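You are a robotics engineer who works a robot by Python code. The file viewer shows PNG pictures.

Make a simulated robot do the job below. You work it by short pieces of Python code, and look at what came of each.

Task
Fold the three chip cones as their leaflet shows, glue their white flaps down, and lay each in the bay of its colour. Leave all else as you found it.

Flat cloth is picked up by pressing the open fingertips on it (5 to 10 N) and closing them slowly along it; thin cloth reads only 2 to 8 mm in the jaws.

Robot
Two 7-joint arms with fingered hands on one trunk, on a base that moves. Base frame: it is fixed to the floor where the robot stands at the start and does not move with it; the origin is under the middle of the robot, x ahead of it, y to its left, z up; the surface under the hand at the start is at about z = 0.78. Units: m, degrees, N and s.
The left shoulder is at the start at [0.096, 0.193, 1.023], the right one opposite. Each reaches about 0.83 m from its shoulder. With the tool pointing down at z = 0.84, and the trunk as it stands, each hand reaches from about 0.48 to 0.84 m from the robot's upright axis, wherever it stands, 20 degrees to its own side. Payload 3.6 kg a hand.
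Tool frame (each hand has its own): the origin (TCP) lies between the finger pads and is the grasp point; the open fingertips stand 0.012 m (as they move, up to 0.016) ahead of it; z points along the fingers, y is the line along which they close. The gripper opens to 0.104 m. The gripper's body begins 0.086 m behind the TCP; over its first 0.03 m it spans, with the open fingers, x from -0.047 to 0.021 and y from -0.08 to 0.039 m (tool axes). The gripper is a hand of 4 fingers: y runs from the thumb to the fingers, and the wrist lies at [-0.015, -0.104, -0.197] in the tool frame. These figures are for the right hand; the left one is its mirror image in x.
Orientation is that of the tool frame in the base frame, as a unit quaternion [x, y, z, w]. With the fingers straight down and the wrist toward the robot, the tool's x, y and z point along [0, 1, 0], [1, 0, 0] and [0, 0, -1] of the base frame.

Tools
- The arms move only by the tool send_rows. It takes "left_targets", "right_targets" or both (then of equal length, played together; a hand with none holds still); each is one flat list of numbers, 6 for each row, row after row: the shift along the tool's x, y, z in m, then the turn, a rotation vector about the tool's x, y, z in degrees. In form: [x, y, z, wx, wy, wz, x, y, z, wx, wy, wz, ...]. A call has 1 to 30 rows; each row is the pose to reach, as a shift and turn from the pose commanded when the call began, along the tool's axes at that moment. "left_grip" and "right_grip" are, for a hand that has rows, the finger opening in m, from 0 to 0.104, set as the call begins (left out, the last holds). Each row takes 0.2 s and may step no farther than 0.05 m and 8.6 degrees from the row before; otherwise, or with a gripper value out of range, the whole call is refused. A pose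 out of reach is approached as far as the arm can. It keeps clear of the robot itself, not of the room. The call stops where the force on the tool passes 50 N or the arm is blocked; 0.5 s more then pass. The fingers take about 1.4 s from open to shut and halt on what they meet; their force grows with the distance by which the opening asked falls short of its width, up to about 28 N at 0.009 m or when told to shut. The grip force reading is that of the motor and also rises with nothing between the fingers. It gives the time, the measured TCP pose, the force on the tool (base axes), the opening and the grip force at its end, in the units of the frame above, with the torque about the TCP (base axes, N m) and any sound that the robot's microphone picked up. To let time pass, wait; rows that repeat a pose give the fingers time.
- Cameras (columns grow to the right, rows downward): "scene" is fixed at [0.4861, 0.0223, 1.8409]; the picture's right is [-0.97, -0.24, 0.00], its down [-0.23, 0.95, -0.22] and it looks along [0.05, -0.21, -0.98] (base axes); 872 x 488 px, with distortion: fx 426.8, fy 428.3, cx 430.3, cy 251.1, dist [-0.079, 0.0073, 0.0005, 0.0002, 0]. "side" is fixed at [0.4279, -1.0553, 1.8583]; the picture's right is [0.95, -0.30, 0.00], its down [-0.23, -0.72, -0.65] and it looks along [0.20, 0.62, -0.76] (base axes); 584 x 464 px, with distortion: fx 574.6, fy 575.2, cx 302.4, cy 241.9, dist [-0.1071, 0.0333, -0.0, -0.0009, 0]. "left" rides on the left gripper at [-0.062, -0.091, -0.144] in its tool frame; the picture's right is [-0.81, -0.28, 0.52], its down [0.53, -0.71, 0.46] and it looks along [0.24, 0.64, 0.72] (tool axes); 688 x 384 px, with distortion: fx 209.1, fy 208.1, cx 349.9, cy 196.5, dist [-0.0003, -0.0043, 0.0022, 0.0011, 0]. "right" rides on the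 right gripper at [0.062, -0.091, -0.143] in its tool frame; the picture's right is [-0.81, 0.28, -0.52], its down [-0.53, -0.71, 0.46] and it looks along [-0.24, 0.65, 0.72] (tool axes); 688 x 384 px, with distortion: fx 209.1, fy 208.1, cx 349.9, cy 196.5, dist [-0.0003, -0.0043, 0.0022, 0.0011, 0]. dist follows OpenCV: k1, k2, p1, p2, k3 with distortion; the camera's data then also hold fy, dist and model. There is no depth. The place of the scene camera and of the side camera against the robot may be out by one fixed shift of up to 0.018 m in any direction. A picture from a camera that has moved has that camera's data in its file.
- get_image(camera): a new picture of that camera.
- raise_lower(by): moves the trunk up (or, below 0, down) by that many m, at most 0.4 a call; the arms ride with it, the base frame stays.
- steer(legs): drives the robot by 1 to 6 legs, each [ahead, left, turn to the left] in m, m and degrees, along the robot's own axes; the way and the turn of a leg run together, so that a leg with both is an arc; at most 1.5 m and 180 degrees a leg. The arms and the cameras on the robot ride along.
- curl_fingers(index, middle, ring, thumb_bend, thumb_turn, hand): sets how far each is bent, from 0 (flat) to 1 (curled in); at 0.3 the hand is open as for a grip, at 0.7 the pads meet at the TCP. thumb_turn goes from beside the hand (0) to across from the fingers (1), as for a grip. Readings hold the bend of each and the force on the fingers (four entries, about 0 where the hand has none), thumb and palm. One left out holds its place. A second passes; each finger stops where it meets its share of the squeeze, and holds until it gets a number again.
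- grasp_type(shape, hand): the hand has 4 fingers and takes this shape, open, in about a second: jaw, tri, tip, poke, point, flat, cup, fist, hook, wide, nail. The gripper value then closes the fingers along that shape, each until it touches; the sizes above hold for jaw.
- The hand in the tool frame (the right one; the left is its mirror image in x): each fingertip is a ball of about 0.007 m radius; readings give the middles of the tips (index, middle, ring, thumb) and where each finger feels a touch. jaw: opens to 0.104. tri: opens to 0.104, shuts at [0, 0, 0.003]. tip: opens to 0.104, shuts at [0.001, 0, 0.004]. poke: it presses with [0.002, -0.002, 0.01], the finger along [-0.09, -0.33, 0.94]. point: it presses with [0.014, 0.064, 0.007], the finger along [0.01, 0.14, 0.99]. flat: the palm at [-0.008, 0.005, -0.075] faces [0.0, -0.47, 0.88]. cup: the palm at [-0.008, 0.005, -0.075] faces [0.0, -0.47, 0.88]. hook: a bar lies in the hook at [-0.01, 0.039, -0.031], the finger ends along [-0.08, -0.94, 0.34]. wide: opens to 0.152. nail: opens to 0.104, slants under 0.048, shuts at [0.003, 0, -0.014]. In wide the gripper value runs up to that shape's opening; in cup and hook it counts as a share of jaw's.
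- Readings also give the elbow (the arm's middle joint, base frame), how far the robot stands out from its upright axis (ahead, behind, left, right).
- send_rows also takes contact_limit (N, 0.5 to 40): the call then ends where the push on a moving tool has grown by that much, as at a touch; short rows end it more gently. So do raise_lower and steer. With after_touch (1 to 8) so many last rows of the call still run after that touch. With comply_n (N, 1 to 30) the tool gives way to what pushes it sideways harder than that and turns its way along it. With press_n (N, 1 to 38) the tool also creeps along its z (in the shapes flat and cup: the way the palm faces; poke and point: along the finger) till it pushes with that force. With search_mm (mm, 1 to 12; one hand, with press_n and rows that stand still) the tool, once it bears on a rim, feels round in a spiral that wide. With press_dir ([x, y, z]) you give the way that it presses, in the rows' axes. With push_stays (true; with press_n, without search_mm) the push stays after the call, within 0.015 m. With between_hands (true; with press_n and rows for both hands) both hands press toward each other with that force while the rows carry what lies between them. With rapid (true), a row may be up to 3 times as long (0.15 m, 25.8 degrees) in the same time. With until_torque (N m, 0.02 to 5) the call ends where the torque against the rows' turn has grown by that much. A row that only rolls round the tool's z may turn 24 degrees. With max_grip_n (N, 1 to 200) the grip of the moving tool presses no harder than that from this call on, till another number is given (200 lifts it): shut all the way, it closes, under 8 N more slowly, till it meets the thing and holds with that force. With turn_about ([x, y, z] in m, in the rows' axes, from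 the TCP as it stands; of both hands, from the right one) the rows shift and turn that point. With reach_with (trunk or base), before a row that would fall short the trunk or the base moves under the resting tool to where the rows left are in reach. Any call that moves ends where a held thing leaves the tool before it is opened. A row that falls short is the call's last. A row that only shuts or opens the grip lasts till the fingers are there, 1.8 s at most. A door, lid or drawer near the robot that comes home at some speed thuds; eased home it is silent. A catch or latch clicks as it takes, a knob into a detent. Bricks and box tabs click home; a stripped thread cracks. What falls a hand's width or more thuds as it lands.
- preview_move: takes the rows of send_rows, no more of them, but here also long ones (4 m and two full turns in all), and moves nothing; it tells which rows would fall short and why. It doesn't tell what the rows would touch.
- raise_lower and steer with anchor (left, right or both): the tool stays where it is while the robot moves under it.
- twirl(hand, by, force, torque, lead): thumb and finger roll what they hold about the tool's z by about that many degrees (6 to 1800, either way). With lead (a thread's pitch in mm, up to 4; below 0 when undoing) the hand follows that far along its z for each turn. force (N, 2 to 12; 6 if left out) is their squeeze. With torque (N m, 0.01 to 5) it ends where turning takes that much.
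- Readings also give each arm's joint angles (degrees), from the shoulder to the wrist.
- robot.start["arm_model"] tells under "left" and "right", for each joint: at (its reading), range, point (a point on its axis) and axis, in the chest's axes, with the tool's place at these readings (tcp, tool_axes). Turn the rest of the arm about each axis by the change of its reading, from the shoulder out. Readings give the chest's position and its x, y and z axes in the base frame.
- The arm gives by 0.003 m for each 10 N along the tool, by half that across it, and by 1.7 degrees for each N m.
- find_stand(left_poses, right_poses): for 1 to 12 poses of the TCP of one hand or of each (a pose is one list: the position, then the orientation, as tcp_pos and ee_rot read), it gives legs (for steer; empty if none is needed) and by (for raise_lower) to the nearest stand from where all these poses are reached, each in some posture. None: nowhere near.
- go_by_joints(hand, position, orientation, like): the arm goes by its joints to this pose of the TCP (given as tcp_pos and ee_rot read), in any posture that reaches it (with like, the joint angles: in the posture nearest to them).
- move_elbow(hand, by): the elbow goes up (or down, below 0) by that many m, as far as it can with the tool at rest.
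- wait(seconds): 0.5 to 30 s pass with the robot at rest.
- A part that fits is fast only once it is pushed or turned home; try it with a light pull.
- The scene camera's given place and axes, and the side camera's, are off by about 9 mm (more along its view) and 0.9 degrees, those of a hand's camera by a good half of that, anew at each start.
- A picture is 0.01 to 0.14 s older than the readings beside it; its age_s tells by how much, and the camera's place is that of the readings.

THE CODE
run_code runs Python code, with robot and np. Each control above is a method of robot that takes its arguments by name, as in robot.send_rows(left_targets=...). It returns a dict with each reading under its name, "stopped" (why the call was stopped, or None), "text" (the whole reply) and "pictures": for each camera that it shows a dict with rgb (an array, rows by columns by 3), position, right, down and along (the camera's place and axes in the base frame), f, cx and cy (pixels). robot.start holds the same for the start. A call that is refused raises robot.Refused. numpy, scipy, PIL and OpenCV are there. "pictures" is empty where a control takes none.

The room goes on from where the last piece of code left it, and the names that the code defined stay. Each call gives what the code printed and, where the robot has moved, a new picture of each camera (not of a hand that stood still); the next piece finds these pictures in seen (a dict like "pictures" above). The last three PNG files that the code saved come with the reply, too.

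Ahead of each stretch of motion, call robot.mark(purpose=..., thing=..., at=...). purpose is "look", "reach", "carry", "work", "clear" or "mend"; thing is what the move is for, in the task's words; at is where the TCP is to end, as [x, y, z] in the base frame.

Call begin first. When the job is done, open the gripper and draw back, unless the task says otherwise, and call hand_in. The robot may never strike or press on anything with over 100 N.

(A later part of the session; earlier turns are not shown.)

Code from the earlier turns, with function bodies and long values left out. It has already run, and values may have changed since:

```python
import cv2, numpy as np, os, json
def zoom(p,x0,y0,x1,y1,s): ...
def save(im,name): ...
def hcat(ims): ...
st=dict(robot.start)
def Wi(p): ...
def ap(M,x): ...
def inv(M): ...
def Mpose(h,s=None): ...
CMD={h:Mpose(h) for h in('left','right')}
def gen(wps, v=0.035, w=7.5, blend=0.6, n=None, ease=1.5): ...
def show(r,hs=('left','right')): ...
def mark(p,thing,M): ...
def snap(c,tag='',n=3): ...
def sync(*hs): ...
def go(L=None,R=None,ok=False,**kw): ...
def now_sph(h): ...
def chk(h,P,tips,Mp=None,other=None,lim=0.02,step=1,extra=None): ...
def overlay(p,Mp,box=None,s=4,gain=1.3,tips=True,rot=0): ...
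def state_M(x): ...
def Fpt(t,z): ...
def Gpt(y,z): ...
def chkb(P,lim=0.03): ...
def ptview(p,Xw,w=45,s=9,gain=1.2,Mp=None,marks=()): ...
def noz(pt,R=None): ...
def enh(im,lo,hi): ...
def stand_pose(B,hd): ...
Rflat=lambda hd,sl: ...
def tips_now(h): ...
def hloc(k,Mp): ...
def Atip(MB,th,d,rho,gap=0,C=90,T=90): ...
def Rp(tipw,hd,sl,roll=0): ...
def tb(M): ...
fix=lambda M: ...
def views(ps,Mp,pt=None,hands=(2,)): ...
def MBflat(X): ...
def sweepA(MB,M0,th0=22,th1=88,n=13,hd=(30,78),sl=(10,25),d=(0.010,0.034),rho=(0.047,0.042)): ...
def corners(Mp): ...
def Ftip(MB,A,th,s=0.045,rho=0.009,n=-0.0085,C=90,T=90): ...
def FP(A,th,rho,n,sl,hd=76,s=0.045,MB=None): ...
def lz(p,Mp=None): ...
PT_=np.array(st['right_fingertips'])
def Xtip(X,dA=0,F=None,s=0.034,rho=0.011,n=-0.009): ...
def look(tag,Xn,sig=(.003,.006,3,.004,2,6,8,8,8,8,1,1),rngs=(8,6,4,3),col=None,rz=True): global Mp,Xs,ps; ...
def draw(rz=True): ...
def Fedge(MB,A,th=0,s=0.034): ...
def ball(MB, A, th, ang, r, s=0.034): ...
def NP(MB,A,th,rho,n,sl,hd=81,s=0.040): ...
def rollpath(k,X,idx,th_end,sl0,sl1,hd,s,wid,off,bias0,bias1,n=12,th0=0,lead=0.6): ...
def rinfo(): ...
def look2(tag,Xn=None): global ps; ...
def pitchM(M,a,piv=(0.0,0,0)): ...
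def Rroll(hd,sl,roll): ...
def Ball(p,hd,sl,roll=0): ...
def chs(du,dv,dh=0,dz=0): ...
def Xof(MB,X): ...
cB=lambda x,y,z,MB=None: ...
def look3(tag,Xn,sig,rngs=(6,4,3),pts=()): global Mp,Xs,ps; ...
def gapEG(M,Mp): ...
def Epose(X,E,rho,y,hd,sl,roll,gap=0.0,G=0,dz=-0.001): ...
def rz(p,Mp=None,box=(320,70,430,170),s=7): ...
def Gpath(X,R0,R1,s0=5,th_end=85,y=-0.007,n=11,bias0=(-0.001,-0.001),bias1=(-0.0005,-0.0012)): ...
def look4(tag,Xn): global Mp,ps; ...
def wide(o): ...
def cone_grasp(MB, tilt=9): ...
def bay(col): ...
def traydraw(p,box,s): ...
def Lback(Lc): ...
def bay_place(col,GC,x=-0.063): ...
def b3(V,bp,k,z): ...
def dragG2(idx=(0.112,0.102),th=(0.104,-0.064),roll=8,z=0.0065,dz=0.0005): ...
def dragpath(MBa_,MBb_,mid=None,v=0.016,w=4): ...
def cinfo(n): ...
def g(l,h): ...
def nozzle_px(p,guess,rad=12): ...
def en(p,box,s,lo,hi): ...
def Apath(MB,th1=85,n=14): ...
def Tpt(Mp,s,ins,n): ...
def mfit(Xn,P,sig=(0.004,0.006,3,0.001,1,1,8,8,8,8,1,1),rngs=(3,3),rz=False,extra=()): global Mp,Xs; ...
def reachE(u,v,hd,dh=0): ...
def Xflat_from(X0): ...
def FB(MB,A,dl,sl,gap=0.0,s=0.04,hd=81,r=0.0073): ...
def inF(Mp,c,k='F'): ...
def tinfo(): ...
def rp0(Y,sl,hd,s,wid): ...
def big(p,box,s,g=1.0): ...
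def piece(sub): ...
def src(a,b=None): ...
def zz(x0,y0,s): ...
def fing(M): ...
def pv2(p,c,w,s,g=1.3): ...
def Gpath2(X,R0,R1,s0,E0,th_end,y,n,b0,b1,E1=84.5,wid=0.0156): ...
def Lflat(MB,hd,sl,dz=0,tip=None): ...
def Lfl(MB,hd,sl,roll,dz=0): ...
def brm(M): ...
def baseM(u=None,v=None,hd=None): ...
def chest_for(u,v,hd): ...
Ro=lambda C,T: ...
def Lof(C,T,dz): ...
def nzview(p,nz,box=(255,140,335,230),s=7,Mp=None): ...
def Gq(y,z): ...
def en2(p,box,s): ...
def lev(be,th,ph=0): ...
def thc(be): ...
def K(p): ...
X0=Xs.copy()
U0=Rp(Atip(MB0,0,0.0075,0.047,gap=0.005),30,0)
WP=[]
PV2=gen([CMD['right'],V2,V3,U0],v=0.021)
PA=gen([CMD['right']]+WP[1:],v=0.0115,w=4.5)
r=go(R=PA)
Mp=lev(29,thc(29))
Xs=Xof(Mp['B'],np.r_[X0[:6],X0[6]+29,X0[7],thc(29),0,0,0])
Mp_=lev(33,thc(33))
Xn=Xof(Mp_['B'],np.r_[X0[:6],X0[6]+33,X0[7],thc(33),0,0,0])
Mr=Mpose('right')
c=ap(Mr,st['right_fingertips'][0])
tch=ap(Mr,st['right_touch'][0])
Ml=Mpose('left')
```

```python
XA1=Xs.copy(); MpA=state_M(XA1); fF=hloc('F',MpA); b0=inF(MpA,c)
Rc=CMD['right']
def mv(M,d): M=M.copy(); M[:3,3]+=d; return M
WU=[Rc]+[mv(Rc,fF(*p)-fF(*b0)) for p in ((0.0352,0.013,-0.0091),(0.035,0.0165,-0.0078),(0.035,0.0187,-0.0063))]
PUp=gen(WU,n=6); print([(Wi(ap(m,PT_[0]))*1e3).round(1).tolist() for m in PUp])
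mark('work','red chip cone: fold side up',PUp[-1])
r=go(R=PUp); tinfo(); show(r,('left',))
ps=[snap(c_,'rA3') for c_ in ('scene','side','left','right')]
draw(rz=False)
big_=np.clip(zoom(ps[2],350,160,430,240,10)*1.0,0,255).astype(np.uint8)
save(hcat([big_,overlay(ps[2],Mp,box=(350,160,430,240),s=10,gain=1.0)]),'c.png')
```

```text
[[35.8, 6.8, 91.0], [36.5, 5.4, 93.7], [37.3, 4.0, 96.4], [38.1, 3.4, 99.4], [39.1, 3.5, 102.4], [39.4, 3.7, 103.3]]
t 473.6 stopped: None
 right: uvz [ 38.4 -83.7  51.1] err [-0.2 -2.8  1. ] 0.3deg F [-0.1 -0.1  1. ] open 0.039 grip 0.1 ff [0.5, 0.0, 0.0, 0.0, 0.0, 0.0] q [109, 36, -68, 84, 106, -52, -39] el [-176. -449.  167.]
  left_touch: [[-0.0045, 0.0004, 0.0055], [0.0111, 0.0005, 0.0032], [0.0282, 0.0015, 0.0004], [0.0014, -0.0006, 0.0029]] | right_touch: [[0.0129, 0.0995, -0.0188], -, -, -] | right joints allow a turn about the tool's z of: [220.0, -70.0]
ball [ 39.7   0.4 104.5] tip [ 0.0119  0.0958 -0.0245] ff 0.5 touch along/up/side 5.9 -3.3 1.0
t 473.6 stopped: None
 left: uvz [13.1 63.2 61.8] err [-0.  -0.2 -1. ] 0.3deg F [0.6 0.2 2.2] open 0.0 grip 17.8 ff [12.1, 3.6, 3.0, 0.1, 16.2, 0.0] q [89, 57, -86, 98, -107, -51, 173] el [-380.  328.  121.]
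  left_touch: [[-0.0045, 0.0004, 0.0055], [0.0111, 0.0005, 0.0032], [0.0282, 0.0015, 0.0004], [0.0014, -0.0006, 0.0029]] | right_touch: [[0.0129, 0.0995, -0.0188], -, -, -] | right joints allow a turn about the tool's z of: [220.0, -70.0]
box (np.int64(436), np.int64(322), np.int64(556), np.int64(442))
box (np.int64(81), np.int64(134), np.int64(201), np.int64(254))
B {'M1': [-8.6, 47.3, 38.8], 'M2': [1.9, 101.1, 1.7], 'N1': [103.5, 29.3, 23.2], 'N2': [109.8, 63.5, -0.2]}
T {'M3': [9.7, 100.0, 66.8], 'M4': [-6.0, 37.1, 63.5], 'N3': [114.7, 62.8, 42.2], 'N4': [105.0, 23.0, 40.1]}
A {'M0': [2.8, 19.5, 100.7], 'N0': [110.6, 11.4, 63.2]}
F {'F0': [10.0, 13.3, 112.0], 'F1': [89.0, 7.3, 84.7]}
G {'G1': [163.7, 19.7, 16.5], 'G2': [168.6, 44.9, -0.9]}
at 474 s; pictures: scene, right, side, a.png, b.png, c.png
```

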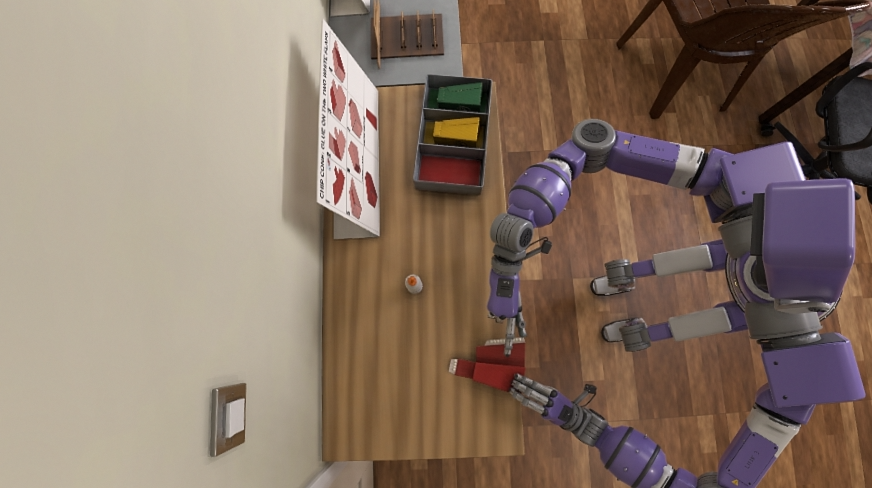

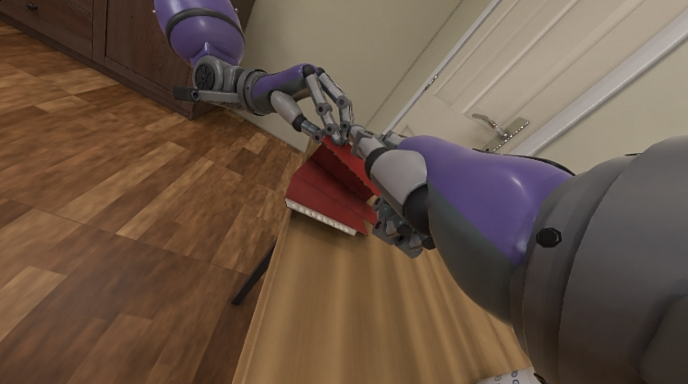

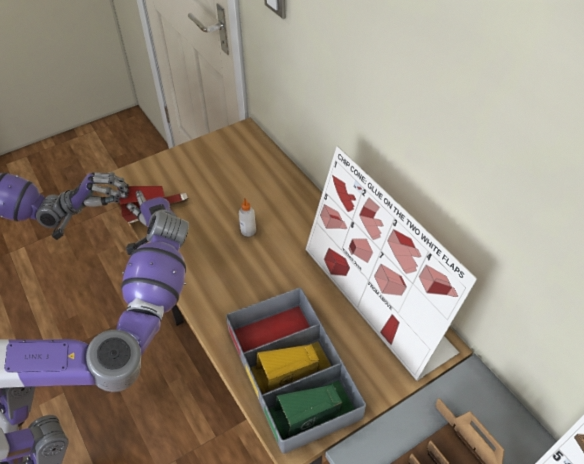

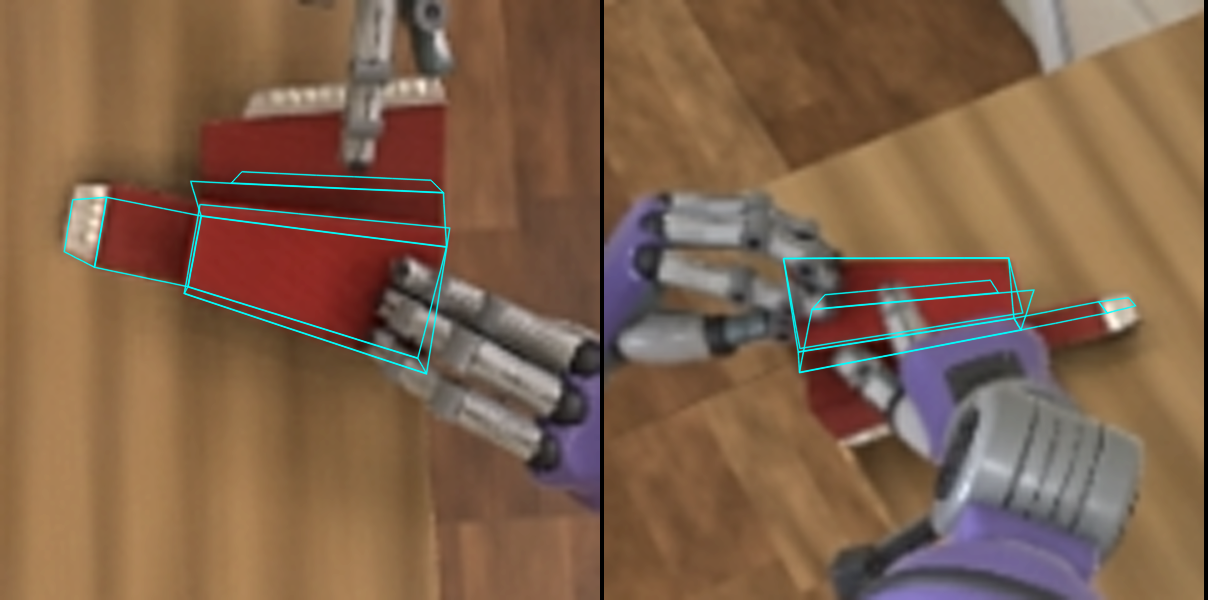

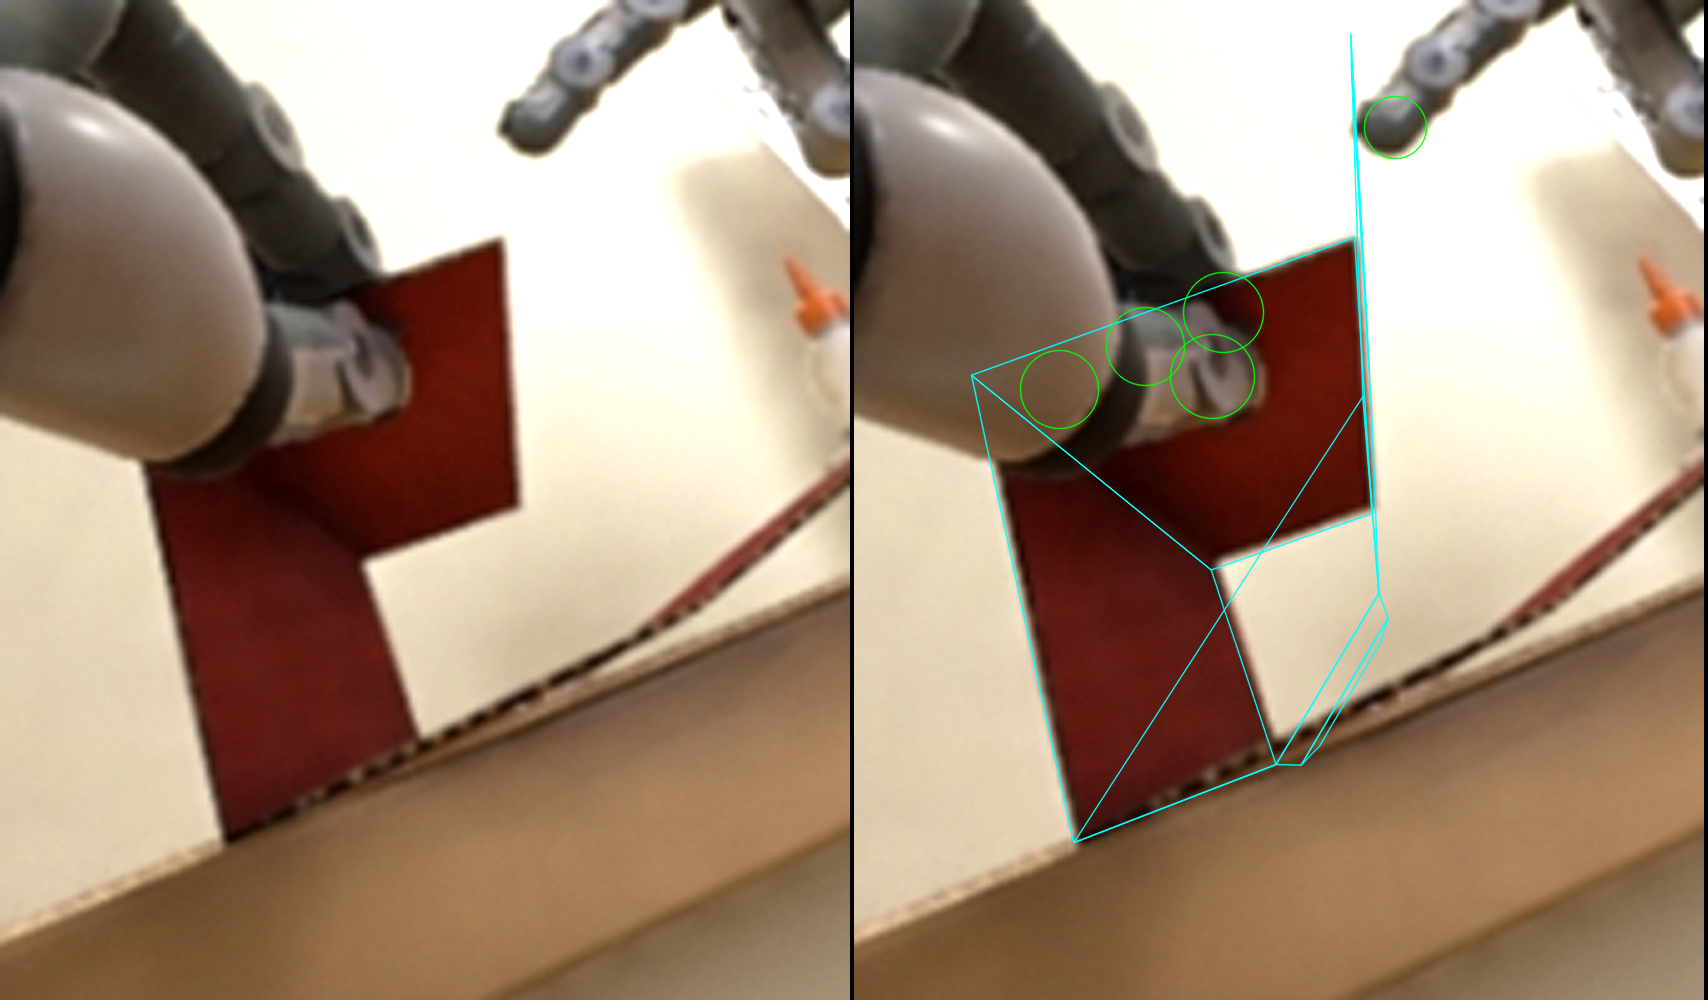

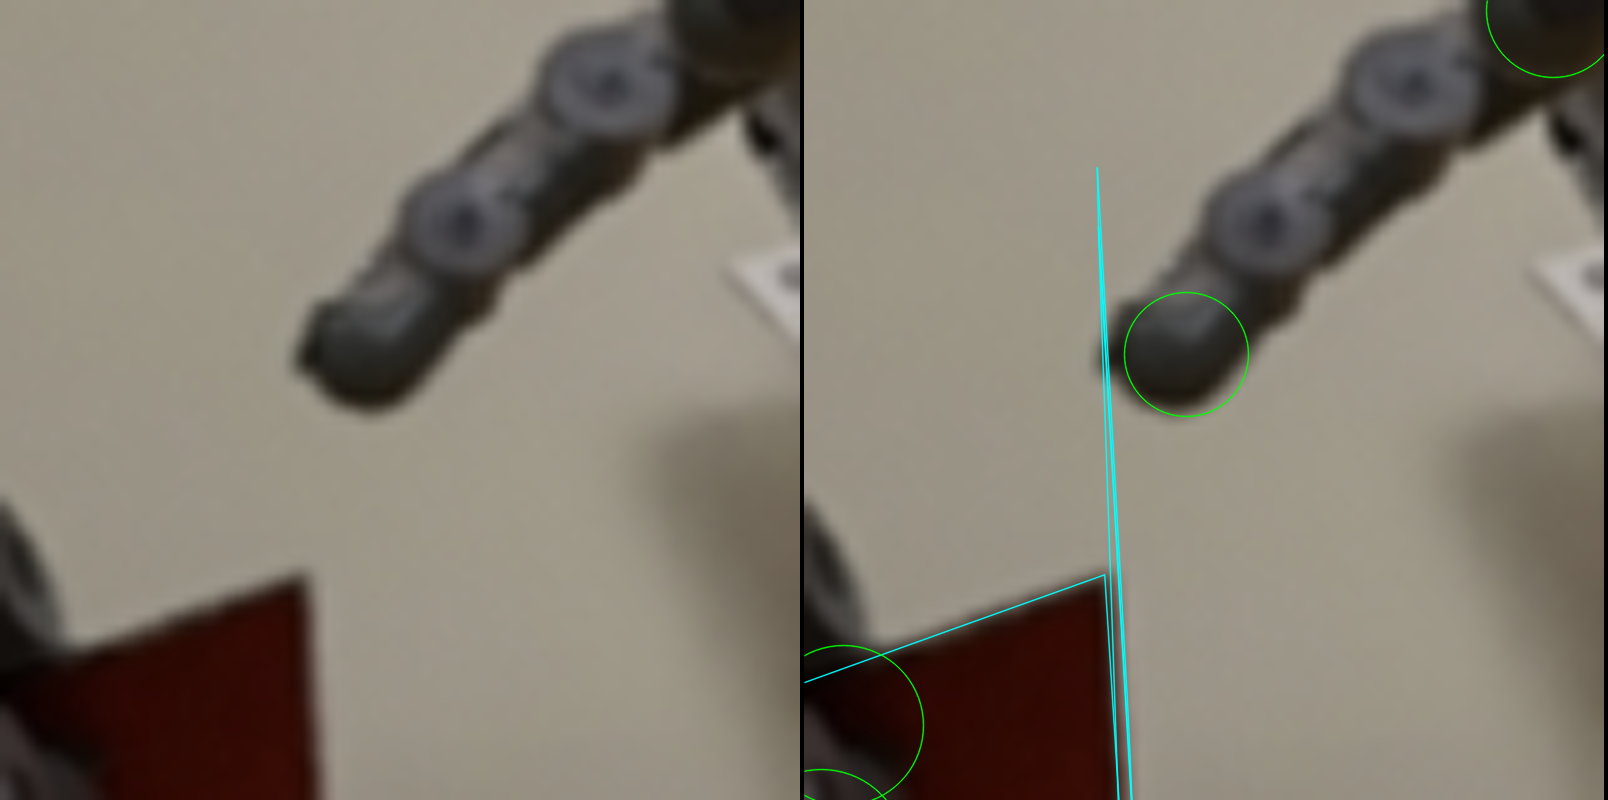

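```python
Xn=X0.copy(); Xn[2]=-13; Xn[3]=0.003; Xn[5]=-4; Xn[6]=95; Xn[7]=91; Xn[8]=14
mfit(Xn,dict(M2=(224,843),M1=(650,625),M4=(502,238),N4=(520,506),N3=(363,562)),sig=(0.004,0.005,4,0.004,2,5,8,5,8,4,3,1),rngs=(8,5,3),rz=True)
print('edge',(Wi(hloc('F',Mp)(0.032,0.0145,0))*1e3).round(1))
```

```text
fit n 214 u,v,z mm [ 0.9 71.2  3.4] hd,pitch,roll [-14.4   0.4  -3.9] {'C': 96.5, 'T': 87.4, 'A': 10.0, 'F': 0.5, 'E': -0.1, 'G': 0.0}
box (np.int64(434), np.int64(316), np.int64(554), np.int64(436))
box (np.int64(84), np.int64(139), np.int64(204), np.int64(259))
B {'M1': [-7.0, 39.2, 5.6], 'M2': [9.6, 103.2, 1.1], 'N1': [106.3, 22.1, 4.0], 'N2': [116.4, 62.6, 1.1]}
T {'M3': [14.7, 98.2, 66.3], 'M4': [-1.4, 35.3, 65.0], 'N3': [119.6, 59.4, 43.6], 'N4': [109.7, 19.7, 42.7]}
A {'M0': [-9.7, -27.6, 21.9], 'N0': [104.3, -21.0, 14.5]}
F {'F0': [-5.2, -41.2, 25.1], 'F1': [78.4, -36.7, 19.8]}
G {'G1': [166.8, 12.0, 3.1], 'G2': [174.5, 41.9, 0.9]}
edge [ 23.2 -39.8  23.3]
at 474 s; pictures: a.png, b.png, c.png
```

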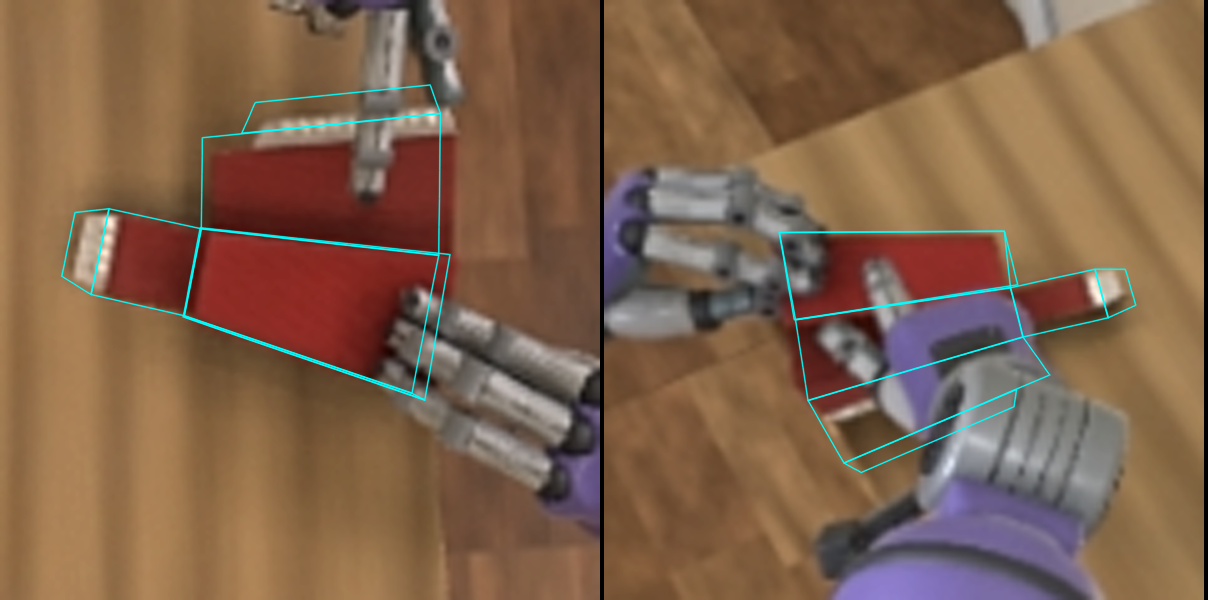

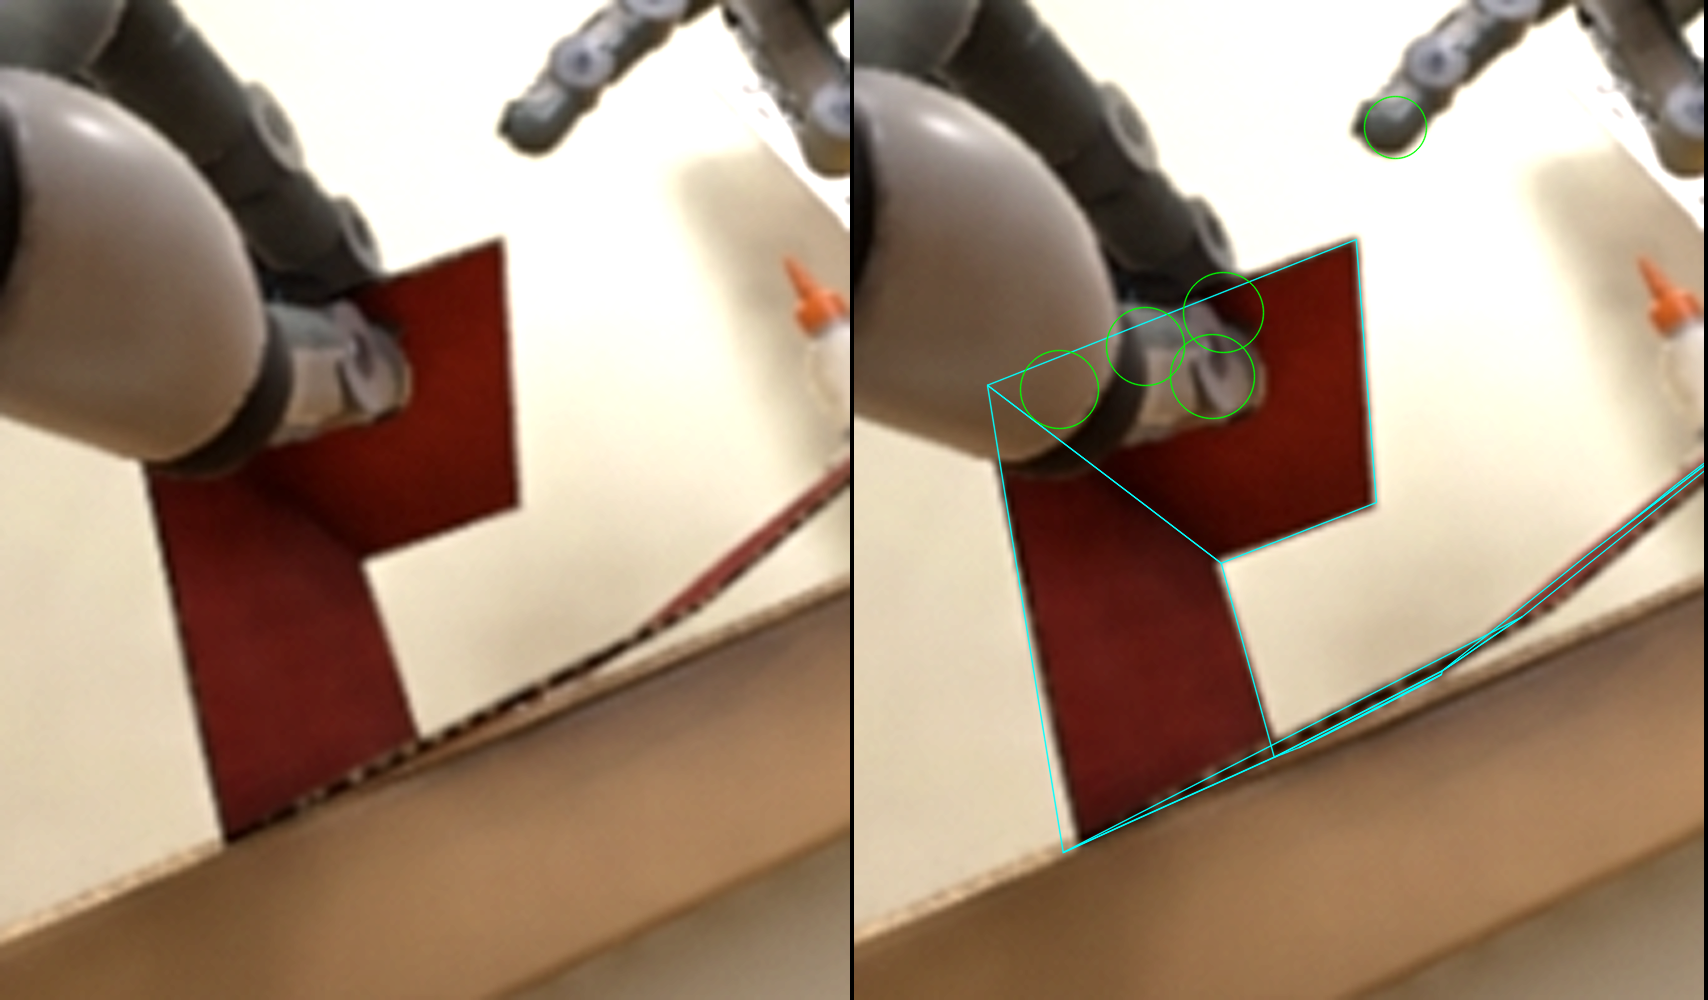

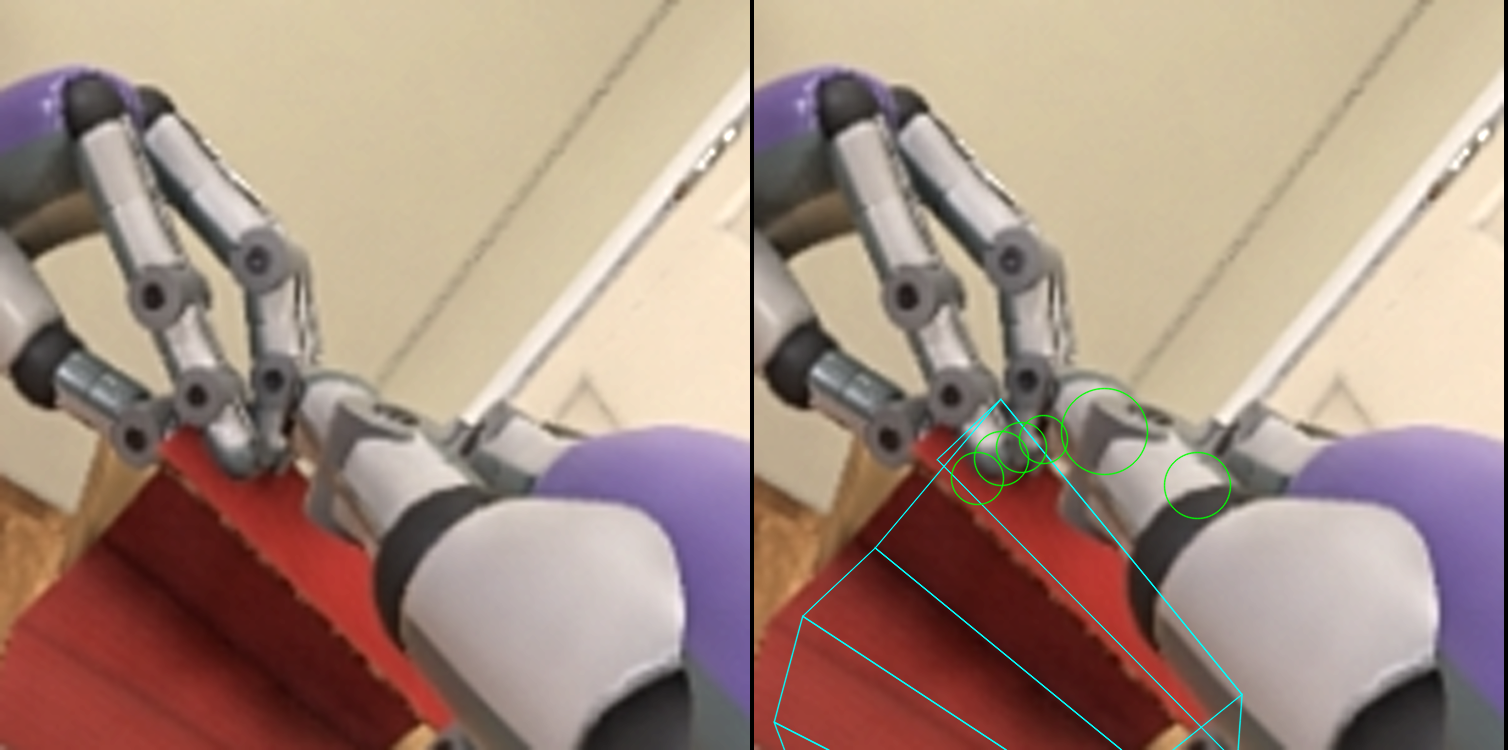

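```python
ps=[snap(c_,'rA4') for c_ in ('scene','side','left','right')]
Xn=X0.copy(); Xn[2]=-13; Xn[3]=0.003; Xn[5]=-4; Xn[6]=95; Xn[7]=91; Xn[8]=10
mfit(Xn,dict(M2=(224,843),M1=(650,625),M4=(502,238),N4=(520,506),N3=(363,562)),sig=(0.004,0.005,4,0.004,2,5,8,5,8,4,3,1),rngs=(8,5,3),rz=False)
print('edge',(Wi(hloc('F',Mp)(0.032,0.0145,0))*1e3).round(1))
save(hcat([np.clip(zoom(ps[3],270,110,400,260,6),0,255).astype(np.uint8),overlay(ps[3],Mp,box=(270,110,400,260),s=6,gain=1.0)]),'c.png')
```

```text
fit n 228 u,v,z mm [ 2.2 70.9  3.3] hd,pitch,roll [-14.4   0.4  -3.9] {'C': 96.6, 'T': 87.1, 'A': 3.8, 'F': 4.0, 'E': -0.2, 'G': 0.0}
box (np.int64(434), np.int64(316), np.int64(554), np.int64(436))
box (np.int64(84), np.int64(139), np.int64(204), np.int64(259))
B {'M1': [-5.7, 39.0, 5.5], 'M2': [10.9, 103.0, 1.0], 'N1': [107.6, 21.8, 4.0], 'N2': [117.7, 62.4, 1.1]}
T {'M3': [15.9, 97.8, 66.2], 'M4': [-0.1, 34.9, 65.1], 'N3': [120.9, 59.1, 43.6], 'N4': [111.0, 19.4, 42.8]}
A {'M0': [-8.7, -29.2, 14.5], 'N0': [105.4, -22.1, 9.8]}
F {'F0': [-4.3, -42.9, 17.2], 'F1': [79.4, -38.0, 13.8]}
G {'G1': [168.1, 11.8, 3.0], 'G2': [175.8, 41.7, 0.9]}
edge [ 24.2 -41.4  16. ]
at 474 s; pictures: a.png, b.png, c.png
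```

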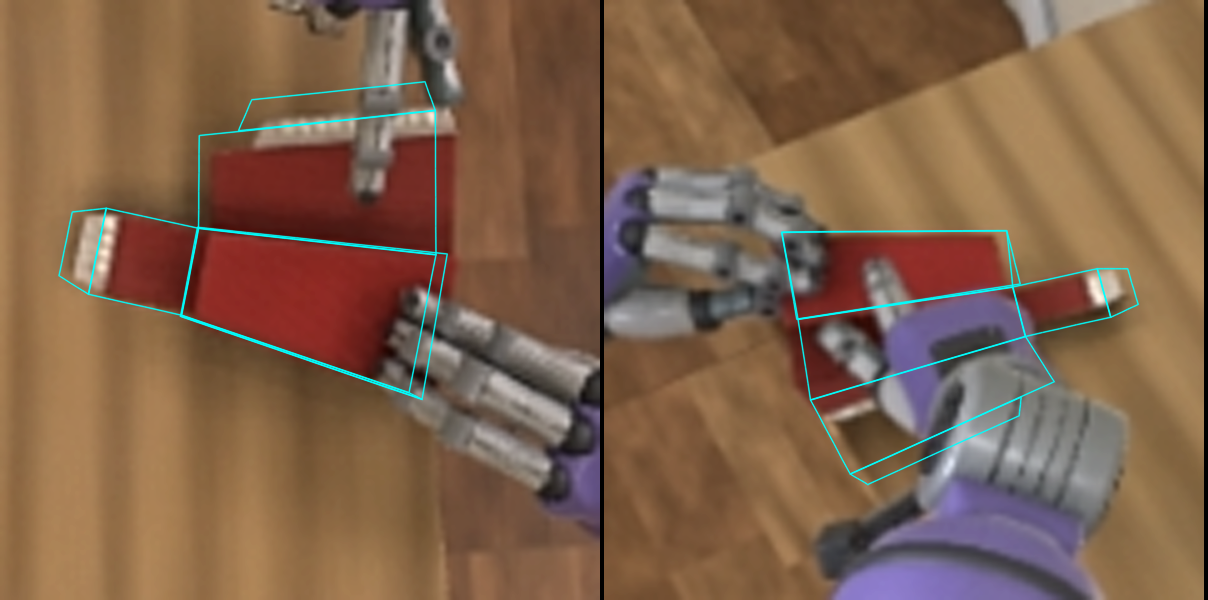

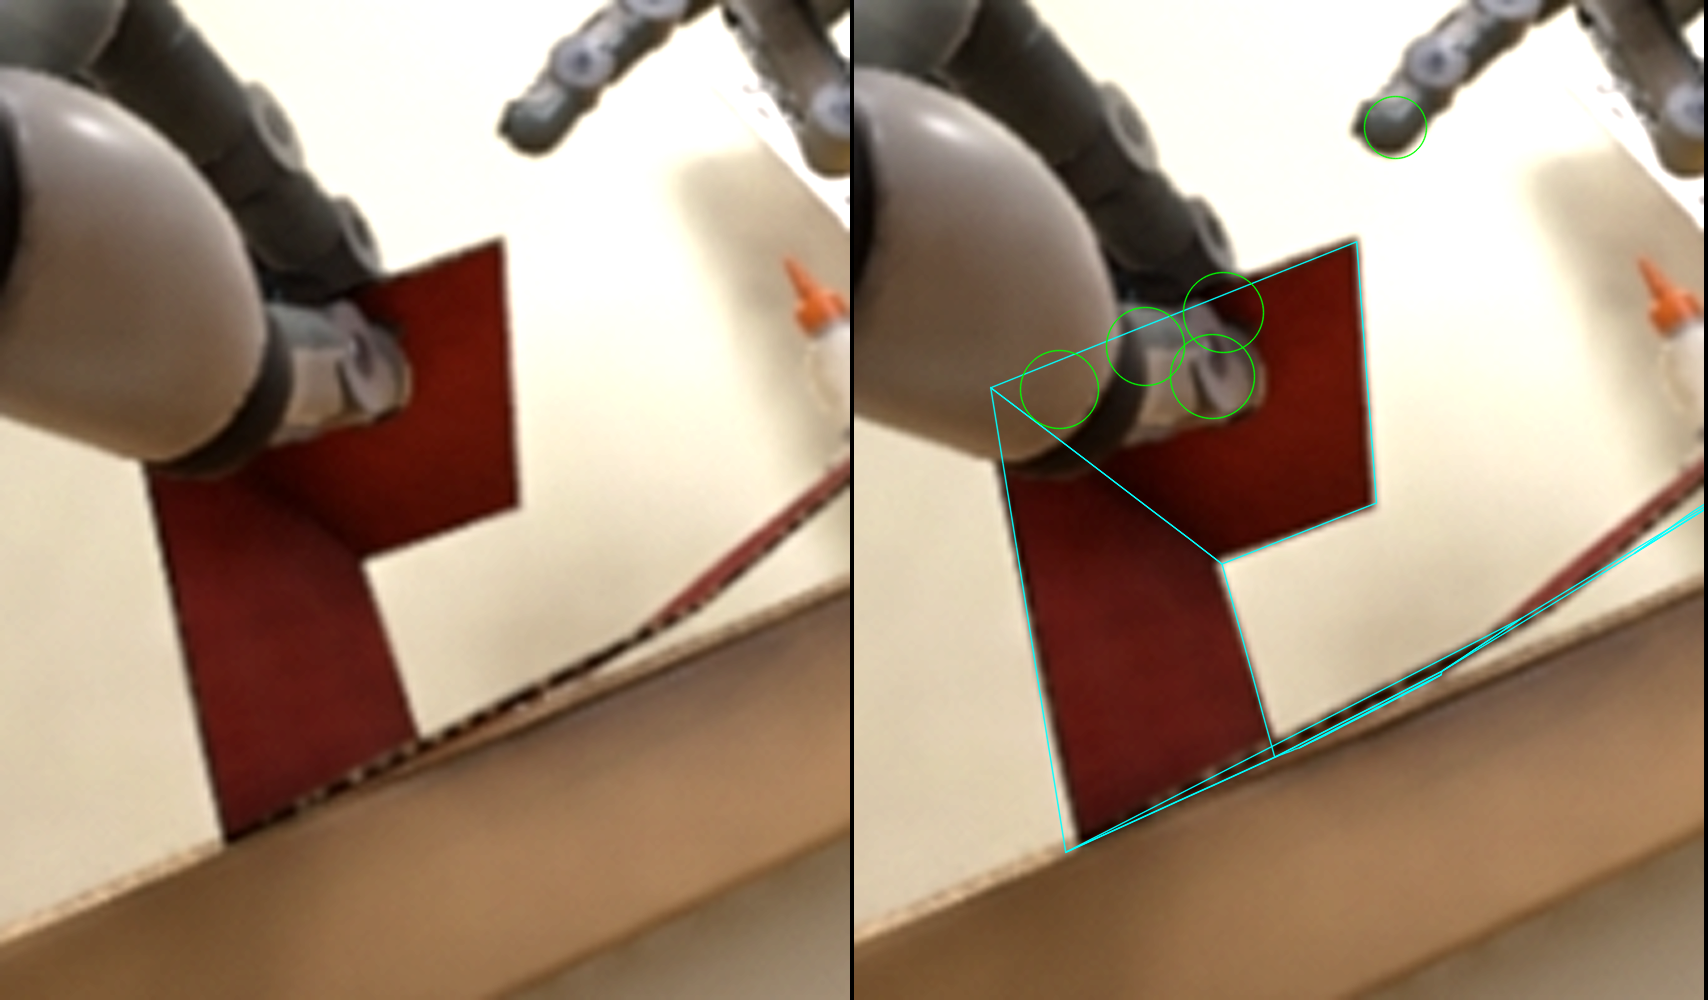

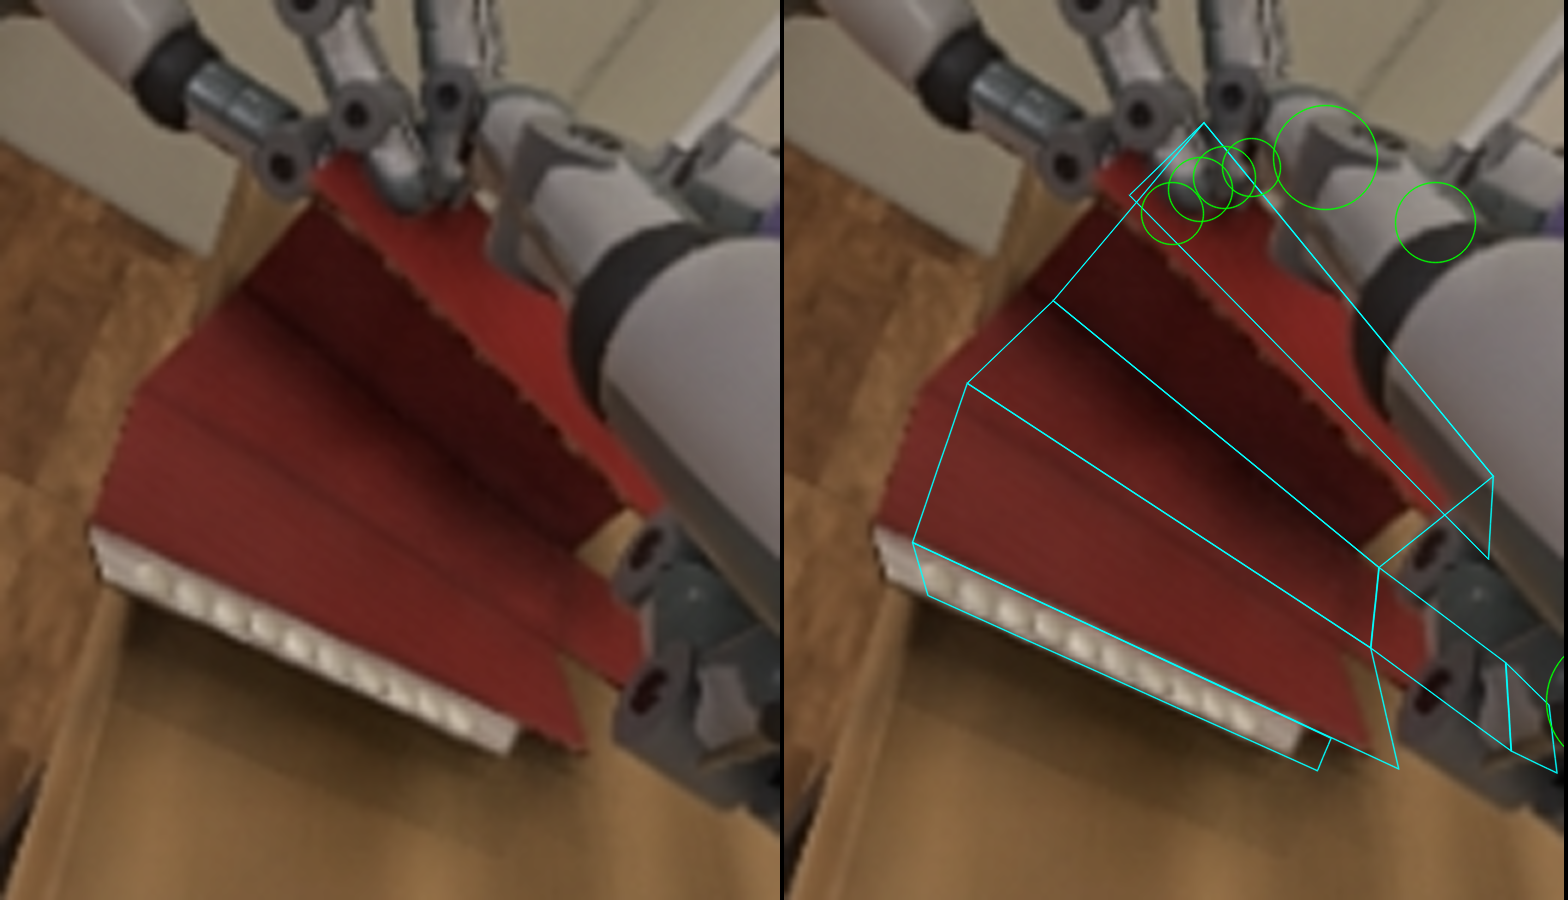

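```python
zR=zz(270,110,6); zS=zz(434,316,5)
ex=[(3,'T','M4',zR(312,180)),(3,'B','M2',zR(243,287)),(3,'B','M1',zR(135,390)),(3,'A','M0',zR(90,528)),(3,'F','F0',zR(100,578)),(3,'F','F1',zR(503,755)),(3,'A','N0',zR(586,752)),(3,'B','N1',zR(555,650)),(3,'B','N2',zR(575,550)),(0,'A','M0',zS(455,133)),(0,'A','N0',zS(213,155)),(0,'G','G2',zS(73,278))]
Xn=X0.copy(); Xn[2]=-13; Xn[3]=0.004; Xn[5]=-6; Xn[6]=97; Xn[7]=91; Xn[8]=15
mfit(Xn,dict(M2=(224,843),M4=(502,238),N4=(520,506),N3=(363,562)),sig=(0.004,0.005,4,0.004,2,5,8,5,8,4,3,1),rngs=(4,3),rz=False,extra=ex)
print('edge',(Wi(hloc('F',Mp)(0.032,0.0145,0))*1e3).round(1))
save(hcat([np.clip(zoom(ps[3],270,110,400,260,6),0,255).astype(np.uint8),overlay(ps[3],Mp,box=(270,110,400,260),s=6,gain=1.0)]),'c.png')
```

```text
fit n 283 u,v,z mm [-5.9 69.6 -0. ] hd,pitch,roll [-13.7  -0.1   2.3] {'C': 87.5, 'T': 92.3, 'A': 15.3, 'F': 0.1, 'E': 0.4, 'G': 0.0}
box (np.int64(437), np.int64(314), np.int64(557), np.int64(434))
box (np.int64(82), np.int64(142), np.int64(202), np.int64(262))
B {'M1': [-13.3, 37.5, -1.4], 'M2': [2.4, 101.8, 1.3], 'N1': [100.2, 21.8, -0.7], 'N2': [109.8, 62.6, 0.9]}
T {'M3': [8.9, 99.7, 66.5], 'M4': [-7.4, 37.0, 62.9], 'N3': [113.9, 61.3, 43.4], 'N4': [103.8, 21.7, 41.1]}
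A {'M0': [-15.5, -29.5, 14.2], 'N0': [98.5, -21.4, 9.3]}
F {'F0': [-10.9, -43.1, 17.2], 'F1': [72.7, -37.4, 13.7]}
G {'G1': [160.8, 12.6, -0.0], 'G2': [168.1, 42.6, 1.2]}
edge [ 17.5 -41.3  16.1]
at 474 s; pictures: a.png, b.png, c.png
```

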